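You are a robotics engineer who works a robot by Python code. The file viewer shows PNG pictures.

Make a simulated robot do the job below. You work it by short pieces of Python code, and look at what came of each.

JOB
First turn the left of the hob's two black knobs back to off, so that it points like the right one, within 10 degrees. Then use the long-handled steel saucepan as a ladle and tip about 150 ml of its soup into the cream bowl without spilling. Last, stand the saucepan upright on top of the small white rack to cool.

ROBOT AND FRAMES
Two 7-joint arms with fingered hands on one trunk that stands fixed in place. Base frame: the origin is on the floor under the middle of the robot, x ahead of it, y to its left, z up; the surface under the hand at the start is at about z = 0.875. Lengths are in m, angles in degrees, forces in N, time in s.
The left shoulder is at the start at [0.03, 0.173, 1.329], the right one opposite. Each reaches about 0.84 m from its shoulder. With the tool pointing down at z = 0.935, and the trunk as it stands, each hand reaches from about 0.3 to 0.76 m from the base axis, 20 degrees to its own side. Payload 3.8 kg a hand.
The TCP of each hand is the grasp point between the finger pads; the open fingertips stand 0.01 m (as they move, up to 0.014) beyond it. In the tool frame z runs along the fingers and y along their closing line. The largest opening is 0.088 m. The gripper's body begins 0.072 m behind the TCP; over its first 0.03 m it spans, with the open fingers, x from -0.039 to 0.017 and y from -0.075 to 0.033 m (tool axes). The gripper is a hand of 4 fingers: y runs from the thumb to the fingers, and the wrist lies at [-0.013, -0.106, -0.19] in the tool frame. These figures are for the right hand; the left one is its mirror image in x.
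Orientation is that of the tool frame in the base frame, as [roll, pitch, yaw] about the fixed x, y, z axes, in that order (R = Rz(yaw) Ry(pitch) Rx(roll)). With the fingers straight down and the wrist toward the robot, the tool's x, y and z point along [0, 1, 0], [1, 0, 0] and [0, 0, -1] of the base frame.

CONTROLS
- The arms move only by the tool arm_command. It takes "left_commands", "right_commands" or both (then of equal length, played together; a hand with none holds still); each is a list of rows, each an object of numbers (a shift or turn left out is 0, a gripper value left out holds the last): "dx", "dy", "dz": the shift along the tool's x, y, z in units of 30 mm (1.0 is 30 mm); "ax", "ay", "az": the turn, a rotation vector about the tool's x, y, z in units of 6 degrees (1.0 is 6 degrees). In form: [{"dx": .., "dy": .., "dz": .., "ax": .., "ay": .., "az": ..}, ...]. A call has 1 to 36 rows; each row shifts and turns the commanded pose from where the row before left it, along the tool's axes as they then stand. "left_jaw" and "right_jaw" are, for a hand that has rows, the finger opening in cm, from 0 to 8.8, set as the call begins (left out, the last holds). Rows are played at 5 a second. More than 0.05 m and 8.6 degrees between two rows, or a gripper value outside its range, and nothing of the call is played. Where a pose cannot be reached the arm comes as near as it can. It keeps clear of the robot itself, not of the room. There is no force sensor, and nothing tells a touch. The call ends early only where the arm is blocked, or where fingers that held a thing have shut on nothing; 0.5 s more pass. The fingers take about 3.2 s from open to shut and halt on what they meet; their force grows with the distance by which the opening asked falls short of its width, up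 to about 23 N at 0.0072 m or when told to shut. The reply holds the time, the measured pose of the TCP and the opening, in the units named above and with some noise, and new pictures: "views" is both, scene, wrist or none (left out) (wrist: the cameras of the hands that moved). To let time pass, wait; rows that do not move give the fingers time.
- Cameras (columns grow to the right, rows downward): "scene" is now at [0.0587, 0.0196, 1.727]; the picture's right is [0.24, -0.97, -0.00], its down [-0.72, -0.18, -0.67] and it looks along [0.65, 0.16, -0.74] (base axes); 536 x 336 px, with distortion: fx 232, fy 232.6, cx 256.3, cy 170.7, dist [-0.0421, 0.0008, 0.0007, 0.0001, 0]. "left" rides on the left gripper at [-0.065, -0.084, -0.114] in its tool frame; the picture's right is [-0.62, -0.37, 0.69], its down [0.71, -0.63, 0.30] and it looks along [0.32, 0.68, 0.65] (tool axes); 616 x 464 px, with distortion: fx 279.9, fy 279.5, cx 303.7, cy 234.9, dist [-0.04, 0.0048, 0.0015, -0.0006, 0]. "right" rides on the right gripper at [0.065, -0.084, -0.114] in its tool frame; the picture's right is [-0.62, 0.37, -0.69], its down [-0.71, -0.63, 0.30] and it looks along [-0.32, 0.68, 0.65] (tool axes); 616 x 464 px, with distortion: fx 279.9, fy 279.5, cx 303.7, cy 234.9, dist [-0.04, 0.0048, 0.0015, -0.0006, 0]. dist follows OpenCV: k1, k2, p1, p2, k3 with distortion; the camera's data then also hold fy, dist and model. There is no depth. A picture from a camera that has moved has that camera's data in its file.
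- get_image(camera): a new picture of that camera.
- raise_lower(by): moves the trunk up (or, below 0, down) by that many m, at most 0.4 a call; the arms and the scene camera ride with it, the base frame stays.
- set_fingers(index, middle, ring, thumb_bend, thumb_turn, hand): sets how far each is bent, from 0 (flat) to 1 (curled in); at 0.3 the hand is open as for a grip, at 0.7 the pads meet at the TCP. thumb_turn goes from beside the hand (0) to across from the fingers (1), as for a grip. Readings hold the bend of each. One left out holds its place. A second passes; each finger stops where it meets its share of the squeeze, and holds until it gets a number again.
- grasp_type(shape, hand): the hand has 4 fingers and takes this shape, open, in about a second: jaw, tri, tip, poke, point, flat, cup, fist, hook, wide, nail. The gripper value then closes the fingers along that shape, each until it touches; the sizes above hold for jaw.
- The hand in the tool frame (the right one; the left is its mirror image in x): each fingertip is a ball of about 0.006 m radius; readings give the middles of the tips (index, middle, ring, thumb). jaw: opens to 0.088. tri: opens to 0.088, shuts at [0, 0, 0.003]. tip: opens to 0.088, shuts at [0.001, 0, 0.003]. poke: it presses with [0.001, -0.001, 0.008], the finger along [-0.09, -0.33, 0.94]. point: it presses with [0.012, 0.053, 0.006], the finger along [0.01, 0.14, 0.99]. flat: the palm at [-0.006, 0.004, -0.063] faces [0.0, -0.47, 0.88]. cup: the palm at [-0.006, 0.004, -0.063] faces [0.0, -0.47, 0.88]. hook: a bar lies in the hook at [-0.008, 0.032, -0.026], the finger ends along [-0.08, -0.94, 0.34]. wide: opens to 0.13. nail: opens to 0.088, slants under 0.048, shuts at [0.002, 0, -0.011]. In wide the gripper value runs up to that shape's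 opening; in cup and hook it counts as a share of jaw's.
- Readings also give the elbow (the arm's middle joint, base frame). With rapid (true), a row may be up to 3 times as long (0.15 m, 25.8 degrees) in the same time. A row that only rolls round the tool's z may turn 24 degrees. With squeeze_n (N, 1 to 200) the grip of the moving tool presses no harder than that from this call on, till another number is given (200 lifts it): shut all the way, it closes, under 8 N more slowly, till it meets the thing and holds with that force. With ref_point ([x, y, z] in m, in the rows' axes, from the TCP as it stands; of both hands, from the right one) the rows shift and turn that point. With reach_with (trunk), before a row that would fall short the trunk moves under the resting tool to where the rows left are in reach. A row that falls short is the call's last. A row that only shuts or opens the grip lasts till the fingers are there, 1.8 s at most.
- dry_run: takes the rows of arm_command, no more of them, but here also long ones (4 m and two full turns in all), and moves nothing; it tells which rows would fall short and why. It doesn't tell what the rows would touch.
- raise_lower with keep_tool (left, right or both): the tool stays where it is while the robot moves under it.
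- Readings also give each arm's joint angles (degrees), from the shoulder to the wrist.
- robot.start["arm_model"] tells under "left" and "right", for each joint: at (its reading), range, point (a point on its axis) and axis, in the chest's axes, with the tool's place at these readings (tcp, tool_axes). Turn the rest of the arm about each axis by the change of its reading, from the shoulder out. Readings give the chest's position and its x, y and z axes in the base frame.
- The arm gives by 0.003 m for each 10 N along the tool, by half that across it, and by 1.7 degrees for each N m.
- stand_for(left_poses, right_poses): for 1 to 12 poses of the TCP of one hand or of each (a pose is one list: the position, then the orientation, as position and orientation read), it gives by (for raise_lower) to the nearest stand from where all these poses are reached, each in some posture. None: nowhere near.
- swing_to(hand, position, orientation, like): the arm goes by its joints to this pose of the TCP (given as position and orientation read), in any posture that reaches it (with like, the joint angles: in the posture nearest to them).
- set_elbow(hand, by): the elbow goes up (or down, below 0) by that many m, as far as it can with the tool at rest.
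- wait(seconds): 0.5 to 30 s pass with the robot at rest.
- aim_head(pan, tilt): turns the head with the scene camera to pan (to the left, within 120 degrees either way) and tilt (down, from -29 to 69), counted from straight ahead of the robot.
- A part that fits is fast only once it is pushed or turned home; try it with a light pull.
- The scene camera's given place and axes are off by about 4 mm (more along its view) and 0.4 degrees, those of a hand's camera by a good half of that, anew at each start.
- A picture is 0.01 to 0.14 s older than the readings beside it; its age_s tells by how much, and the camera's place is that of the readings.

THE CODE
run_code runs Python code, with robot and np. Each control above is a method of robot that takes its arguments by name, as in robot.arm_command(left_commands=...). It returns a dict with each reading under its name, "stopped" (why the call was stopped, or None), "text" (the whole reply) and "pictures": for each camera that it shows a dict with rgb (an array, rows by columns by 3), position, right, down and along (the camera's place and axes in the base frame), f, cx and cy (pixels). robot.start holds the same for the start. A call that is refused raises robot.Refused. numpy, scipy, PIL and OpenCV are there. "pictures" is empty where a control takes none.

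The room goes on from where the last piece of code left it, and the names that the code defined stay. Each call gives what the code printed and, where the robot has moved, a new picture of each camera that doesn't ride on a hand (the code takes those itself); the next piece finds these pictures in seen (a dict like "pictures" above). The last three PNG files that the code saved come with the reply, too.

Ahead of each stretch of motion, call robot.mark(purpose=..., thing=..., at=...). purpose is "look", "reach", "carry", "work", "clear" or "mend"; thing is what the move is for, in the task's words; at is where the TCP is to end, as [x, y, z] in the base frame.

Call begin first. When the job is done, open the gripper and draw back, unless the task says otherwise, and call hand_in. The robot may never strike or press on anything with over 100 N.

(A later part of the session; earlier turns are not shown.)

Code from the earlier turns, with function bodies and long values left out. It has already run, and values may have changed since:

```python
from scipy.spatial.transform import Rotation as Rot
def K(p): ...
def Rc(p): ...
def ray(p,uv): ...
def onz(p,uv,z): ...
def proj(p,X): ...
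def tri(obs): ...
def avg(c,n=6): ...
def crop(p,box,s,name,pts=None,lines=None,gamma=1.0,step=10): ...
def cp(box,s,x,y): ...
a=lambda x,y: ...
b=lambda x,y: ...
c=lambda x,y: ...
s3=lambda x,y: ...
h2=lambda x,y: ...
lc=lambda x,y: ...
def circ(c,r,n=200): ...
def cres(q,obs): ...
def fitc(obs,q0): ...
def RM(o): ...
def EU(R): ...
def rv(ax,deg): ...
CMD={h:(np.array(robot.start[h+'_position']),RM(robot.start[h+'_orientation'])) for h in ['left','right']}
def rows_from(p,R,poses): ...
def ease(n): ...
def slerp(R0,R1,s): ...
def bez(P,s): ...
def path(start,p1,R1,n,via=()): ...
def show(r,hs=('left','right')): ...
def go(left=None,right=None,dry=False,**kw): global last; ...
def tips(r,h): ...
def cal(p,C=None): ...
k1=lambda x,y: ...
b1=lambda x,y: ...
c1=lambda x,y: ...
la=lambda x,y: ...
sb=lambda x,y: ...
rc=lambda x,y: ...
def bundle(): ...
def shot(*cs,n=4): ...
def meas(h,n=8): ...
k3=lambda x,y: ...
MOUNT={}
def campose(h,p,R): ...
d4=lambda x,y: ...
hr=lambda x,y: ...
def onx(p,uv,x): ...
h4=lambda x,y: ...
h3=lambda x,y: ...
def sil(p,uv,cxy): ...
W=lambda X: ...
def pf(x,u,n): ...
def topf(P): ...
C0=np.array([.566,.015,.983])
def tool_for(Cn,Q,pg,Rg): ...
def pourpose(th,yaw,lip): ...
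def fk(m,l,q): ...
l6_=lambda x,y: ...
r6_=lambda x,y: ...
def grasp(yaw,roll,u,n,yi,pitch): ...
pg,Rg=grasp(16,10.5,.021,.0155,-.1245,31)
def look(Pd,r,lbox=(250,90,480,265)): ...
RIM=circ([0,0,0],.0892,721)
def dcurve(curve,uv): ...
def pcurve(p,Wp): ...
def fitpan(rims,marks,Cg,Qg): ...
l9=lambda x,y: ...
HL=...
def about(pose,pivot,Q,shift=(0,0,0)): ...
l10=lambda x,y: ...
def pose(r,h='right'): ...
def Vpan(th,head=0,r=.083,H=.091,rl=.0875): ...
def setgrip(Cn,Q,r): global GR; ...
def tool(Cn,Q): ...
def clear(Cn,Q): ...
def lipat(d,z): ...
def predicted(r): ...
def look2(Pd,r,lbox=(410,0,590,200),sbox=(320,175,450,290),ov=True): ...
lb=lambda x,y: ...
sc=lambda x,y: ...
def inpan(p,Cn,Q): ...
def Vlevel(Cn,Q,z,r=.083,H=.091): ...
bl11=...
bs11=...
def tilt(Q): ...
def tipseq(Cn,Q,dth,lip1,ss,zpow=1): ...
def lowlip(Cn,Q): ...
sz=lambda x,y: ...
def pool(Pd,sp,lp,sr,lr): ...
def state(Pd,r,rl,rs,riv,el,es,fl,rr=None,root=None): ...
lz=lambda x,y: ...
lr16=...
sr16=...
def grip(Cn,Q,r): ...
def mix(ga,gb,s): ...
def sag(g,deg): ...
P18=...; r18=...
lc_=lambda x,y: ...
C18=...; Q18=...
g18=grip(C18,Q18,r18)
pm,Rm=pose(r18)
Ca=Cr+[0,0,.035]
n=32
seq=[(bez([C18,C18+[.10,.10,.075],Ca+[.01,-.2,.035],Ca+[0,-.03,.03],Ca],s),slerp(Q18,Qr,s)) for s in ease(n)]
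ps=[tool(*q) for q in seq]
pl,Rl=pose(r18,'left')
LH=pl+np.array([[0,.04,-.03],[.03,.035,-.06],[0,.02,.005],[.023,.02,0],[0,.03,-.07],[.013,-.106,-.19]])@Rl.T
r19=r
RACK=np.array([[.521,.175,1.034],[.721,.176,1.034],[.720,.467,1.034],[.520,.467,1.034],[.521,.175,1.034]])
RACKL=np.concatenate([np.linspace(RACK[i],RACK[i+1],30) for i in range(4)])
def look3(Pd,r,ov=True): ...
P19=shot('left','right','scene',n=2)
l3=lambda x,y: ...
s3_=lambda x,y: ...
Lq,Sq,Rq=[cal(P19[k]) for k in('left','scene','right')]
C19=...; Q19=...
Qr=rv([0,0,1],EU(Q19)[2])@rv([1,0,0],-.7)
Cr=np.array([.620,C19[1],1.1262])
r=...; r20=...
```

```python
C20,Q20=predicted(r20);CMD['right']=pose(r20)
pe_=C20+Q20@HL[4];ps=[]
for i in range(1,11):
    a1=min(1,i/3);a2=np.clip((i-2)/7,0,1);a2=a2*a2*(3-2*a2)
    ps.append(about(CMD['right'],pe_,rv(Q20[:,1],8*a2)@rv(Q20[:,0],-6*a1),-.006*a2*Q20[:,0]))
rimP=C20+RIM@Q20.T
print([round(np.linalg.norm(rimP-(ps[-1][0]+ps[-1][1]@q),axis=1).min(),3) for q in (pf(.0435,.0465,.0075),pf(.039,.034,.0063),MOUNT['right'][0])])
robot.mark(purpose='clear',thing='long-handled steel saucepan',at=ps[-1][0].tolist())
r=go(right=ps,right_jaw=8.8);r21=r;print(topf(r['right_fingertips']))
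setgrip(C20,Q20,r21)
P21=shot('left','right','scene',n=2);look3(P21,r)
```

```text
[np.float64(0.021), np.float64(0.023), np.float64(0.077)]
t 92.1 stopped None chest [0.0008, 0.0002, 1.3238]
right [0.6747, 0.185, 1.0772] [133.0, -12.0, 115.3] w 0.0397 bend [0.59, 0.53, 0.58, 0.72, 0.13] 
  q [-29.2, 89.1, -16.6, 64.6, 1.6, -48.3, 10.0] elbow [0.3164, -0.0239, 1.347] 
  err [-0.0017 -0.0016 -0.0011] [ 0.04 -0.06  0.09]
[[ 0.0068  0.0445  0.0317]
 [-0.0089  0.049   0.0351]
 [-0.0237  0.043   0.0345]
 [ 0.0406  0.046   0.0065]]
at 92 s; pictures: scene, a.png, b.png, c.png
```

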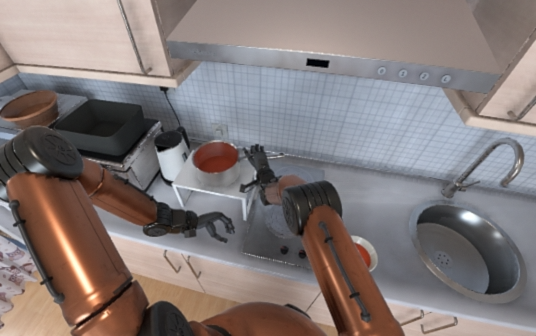

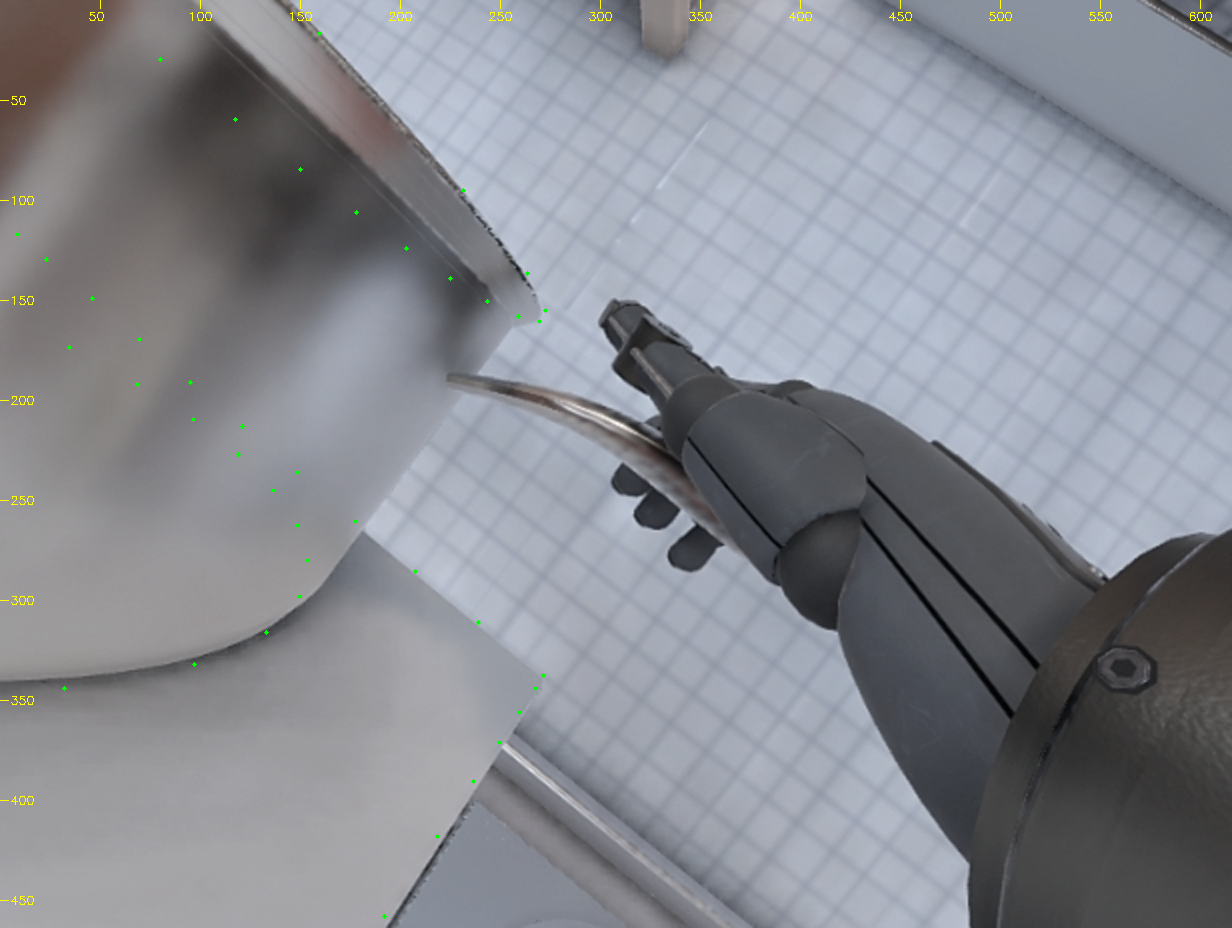

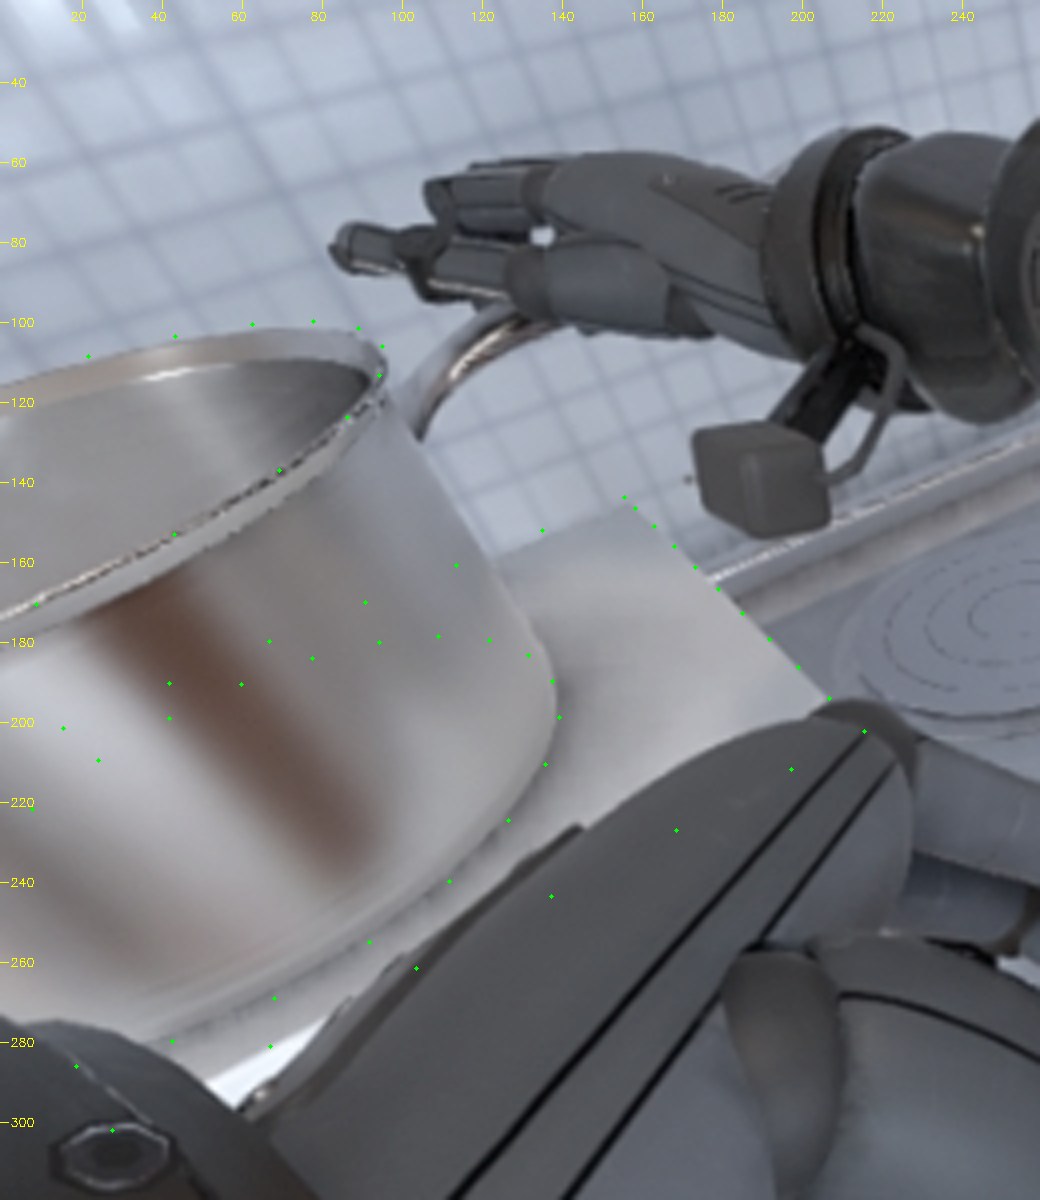

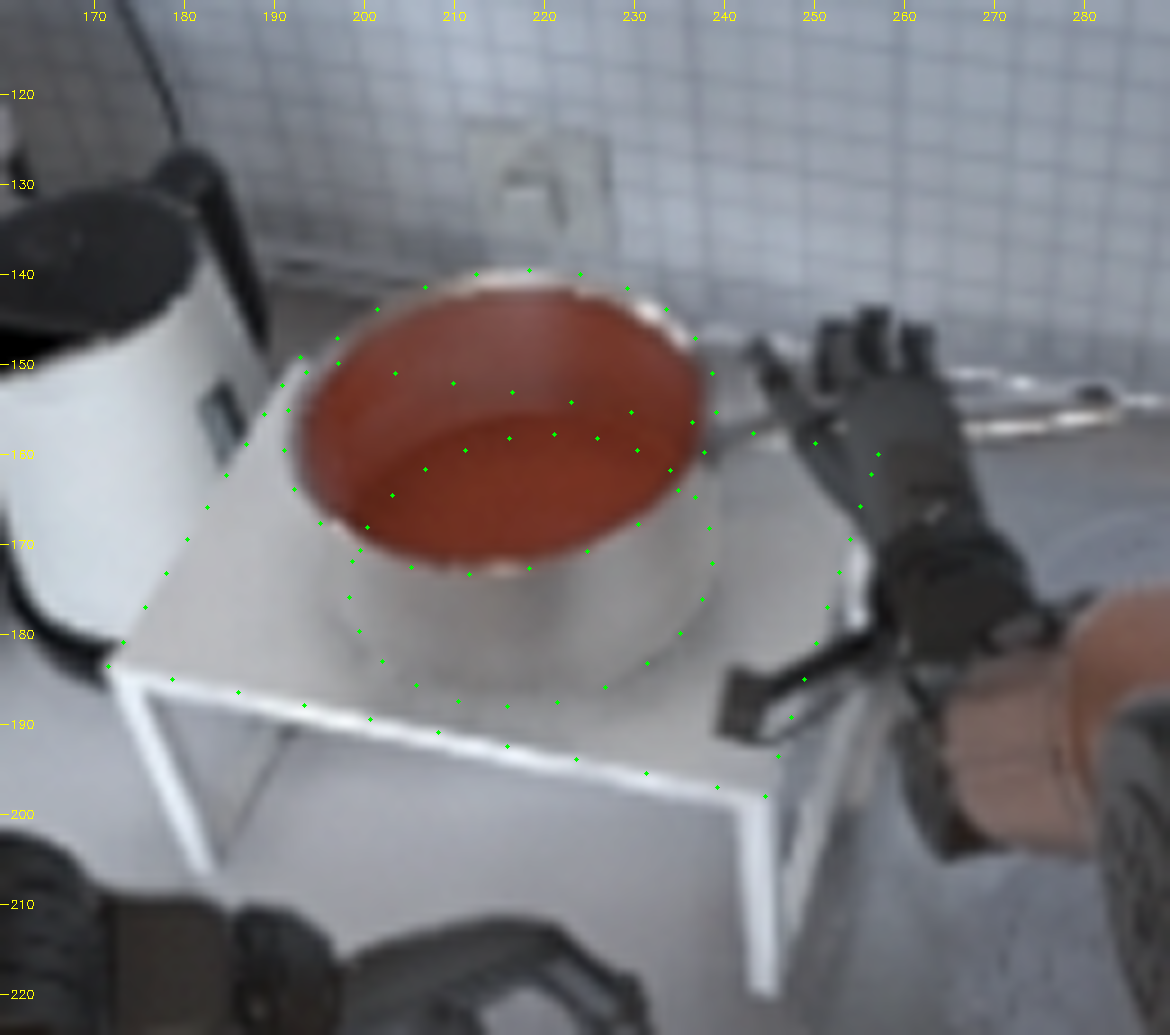

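```python
CMD['right']=pose(r21);p0,R0=CMD['right']
pe=np.array([.53,-.10,1.20]);Re=rv([0,0,1],-15)@R0
ps=[(bez([p0,p0+[0,-.003,.10],p0+[-.01,-.02,.15],pe],s),slerp(R0,Re,s*s)) for s in ease(18)]
HW=C20+(np.array([[.567,y,np.interp(-y,[.08,.11,.18,.24],[.962,.97,.971,.982])] for y in np.linspace(-.08,-.24,40)])-C0)@Q20.T
ft=np.array(r21['right_fingertips'])[:3]
print([round(min(np.linalg.norm(HW-(p_+R_@f_),axis=1).min() for f_ in ft),3) for p_,R_ in ps])
d=go(right=ps,dry=True)
if d['text'].startswith('every row'):
    robot.mark(purpose='clear',thing='long-handled steel saucepan',at=pe.tolist())
    r=go(right=ps,left=[CMD['left']]*len(ps),left_jaw=8.8)
    P22=shot('left','right','scene',n=3)
    crop(P22['scene'],(140,110,430,300),4,'a.png',step=50)
    crop(P22['left'],(0,0,616,464),2,'b.png',step=100)
    crop(P22['right'],(0,0,616,464),2,'c.png',step=100)
```

```text
[np.float64(0.034), np.float64(0.034), np.float64(0.036), np.float64(0.042), np.float64(0.049), np.float64(0.059), np.float64(0.071), np.float64(0.082), np.float64(0.089), np.float64(0.095), np.float64(0.101), np.float64(0.116), np.float64(0.136), np.float64(0.163), np.float64(0.191), np.float64(0.214), np.float64(0.23), np.float64(0.235)]
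every row is in reach
right fingertips at the last pose, as now bent (base frame): [[0.54, -0.096, 1.233], [0.548, -0.11, 1.229], [0.544, -0.125, 1.225], [0.528, -0.069, 1.264]]
t 96.2 stopped None chest [0.0003, 0.0007, 1.3225]
left [0.3508, 0.1812, 1.0706] [179.8, 41.9, 72.7] w 0.0869 bend [0.32, 0.3, 0.3, 0.33, 0.97] 
  q [44.2, 39.0, 7.5, 129.1, -103.0, -33.5, 60.6] elbow [0.1989, 0.3975, 1.4829] 
  err [0.0008 0.0012 0.0006] [ 0.05 -0.17 -0.17]
right [0.5307, -0.0974, 1.2023] [133.1, -12.1, 100.1] w 0.0397 bend [0.59, 0.53, 0.58, 0.72, 0.13] 
  q [-26.2, 46.1, -31.0, 134.6, -8.4, -79.5, 14.7] elbow [0.2657, -0.1538, 1.5441] 
  err [0.0007 0.0026 0.0023] [ 0.08  0.11 -0.18]
at 96 s; pictures: scene, a.png, b.png, c.png
```

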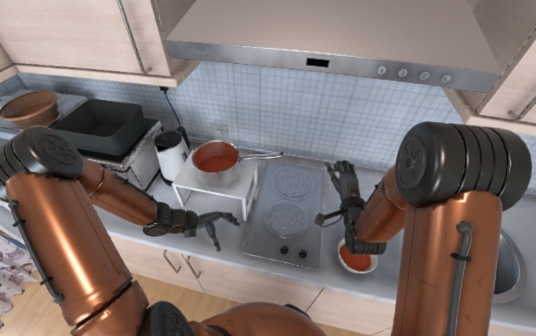

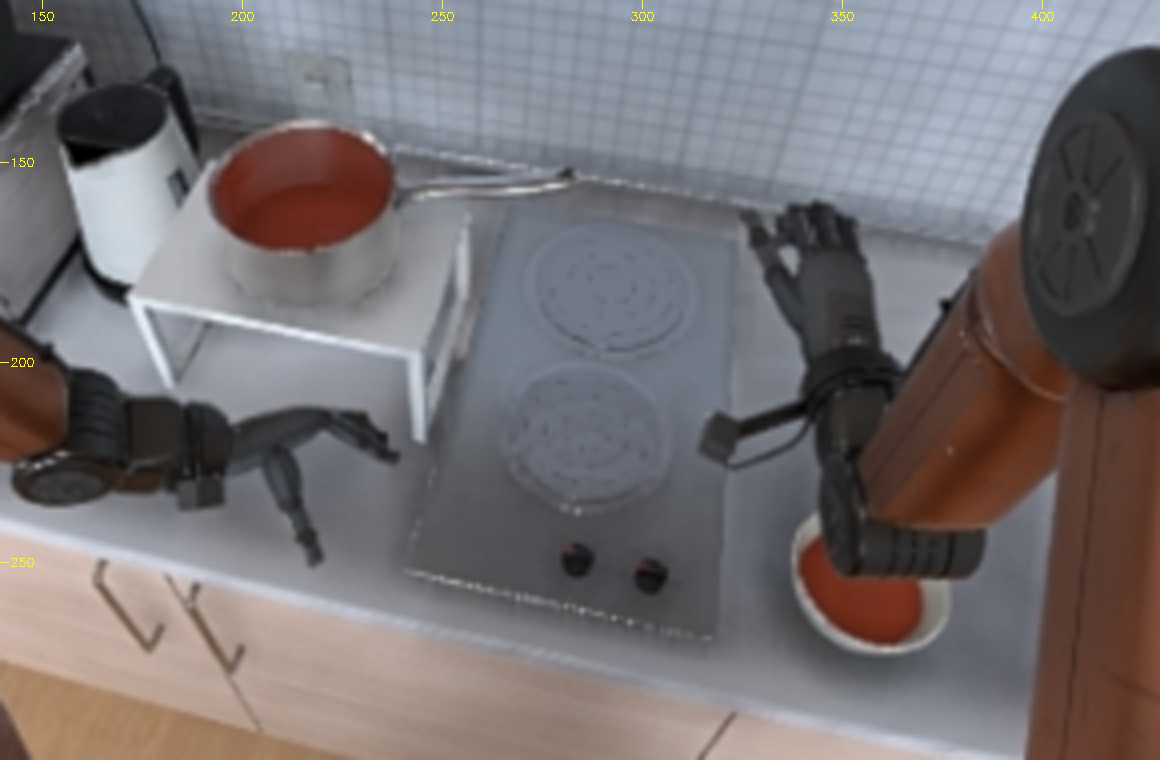

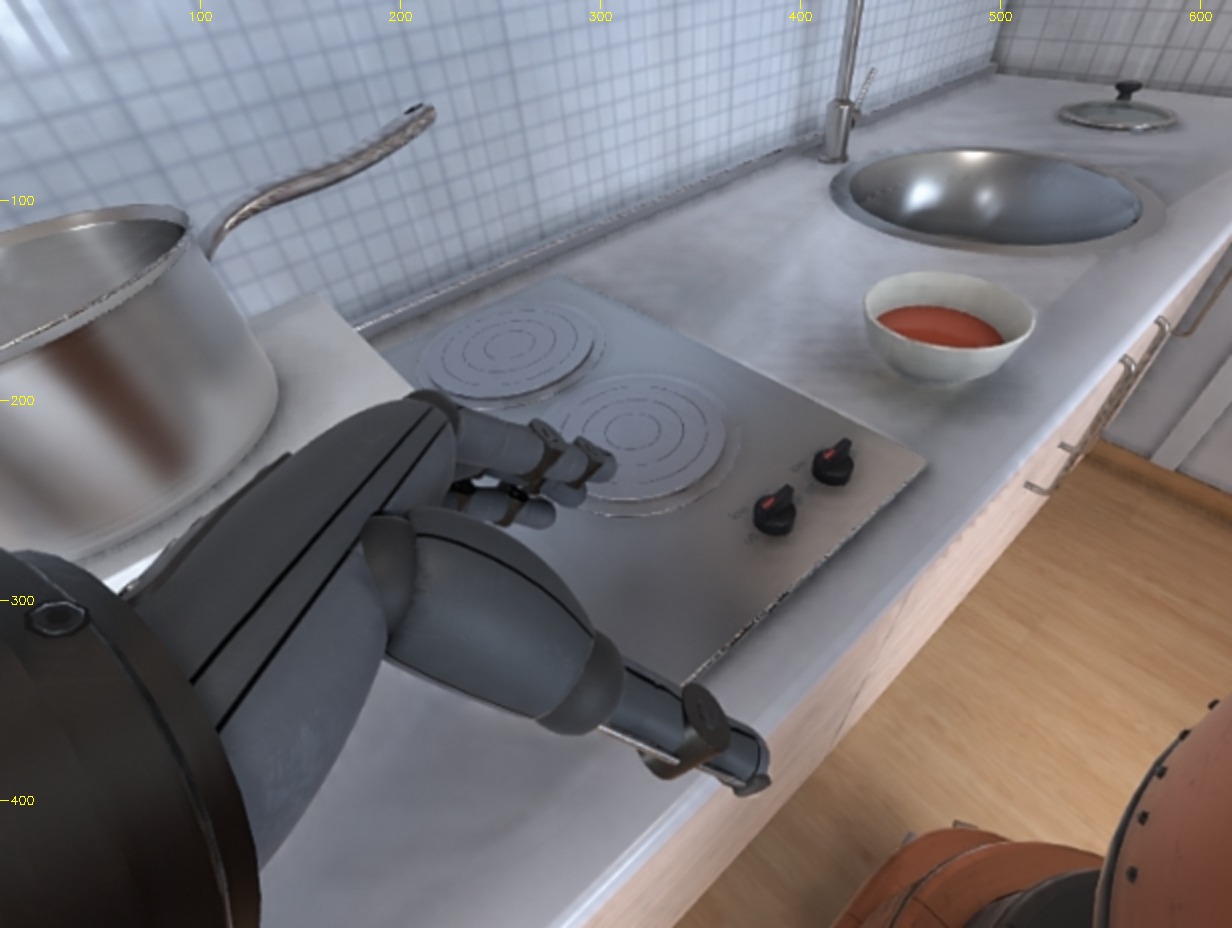

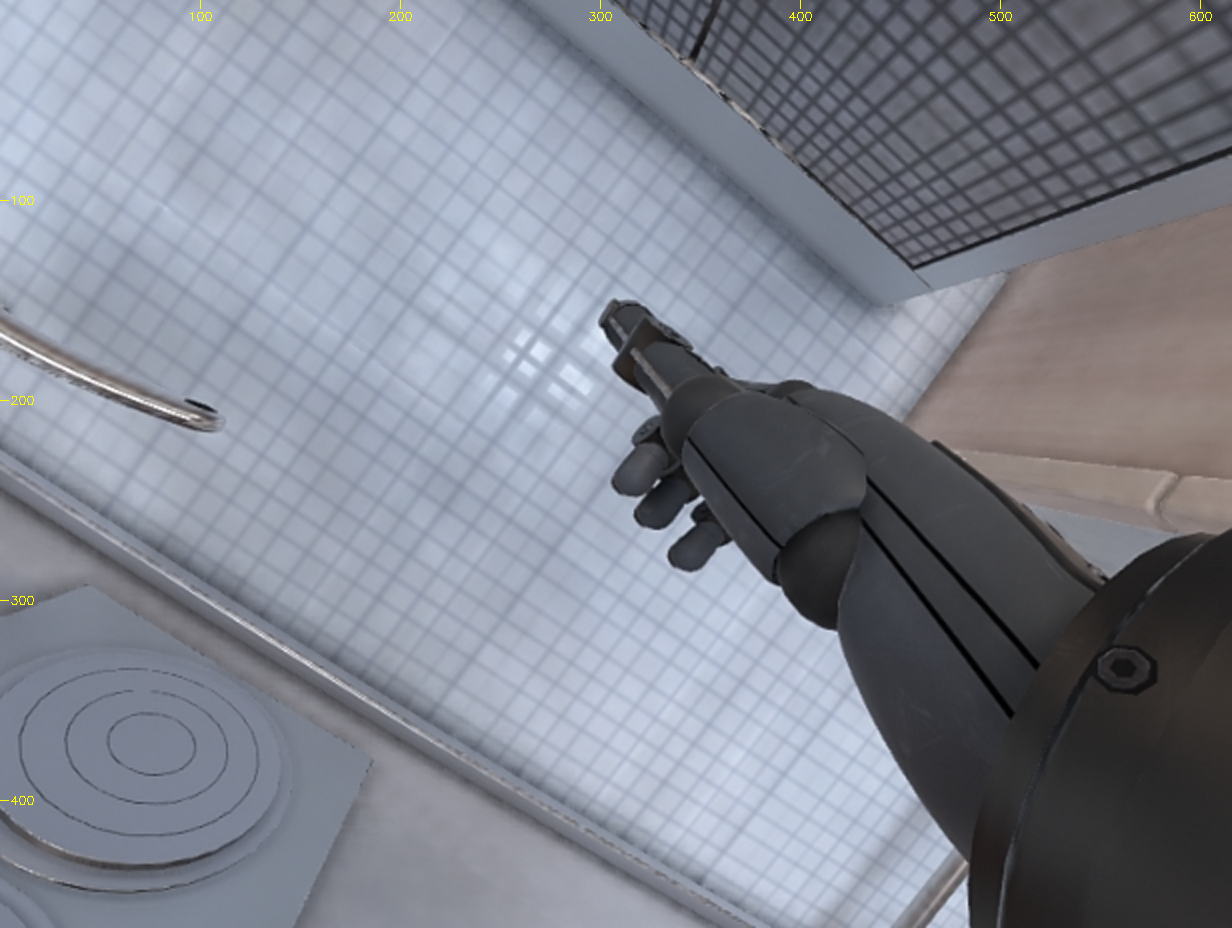

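Request:
hand_in()

```text
Handed in.
```

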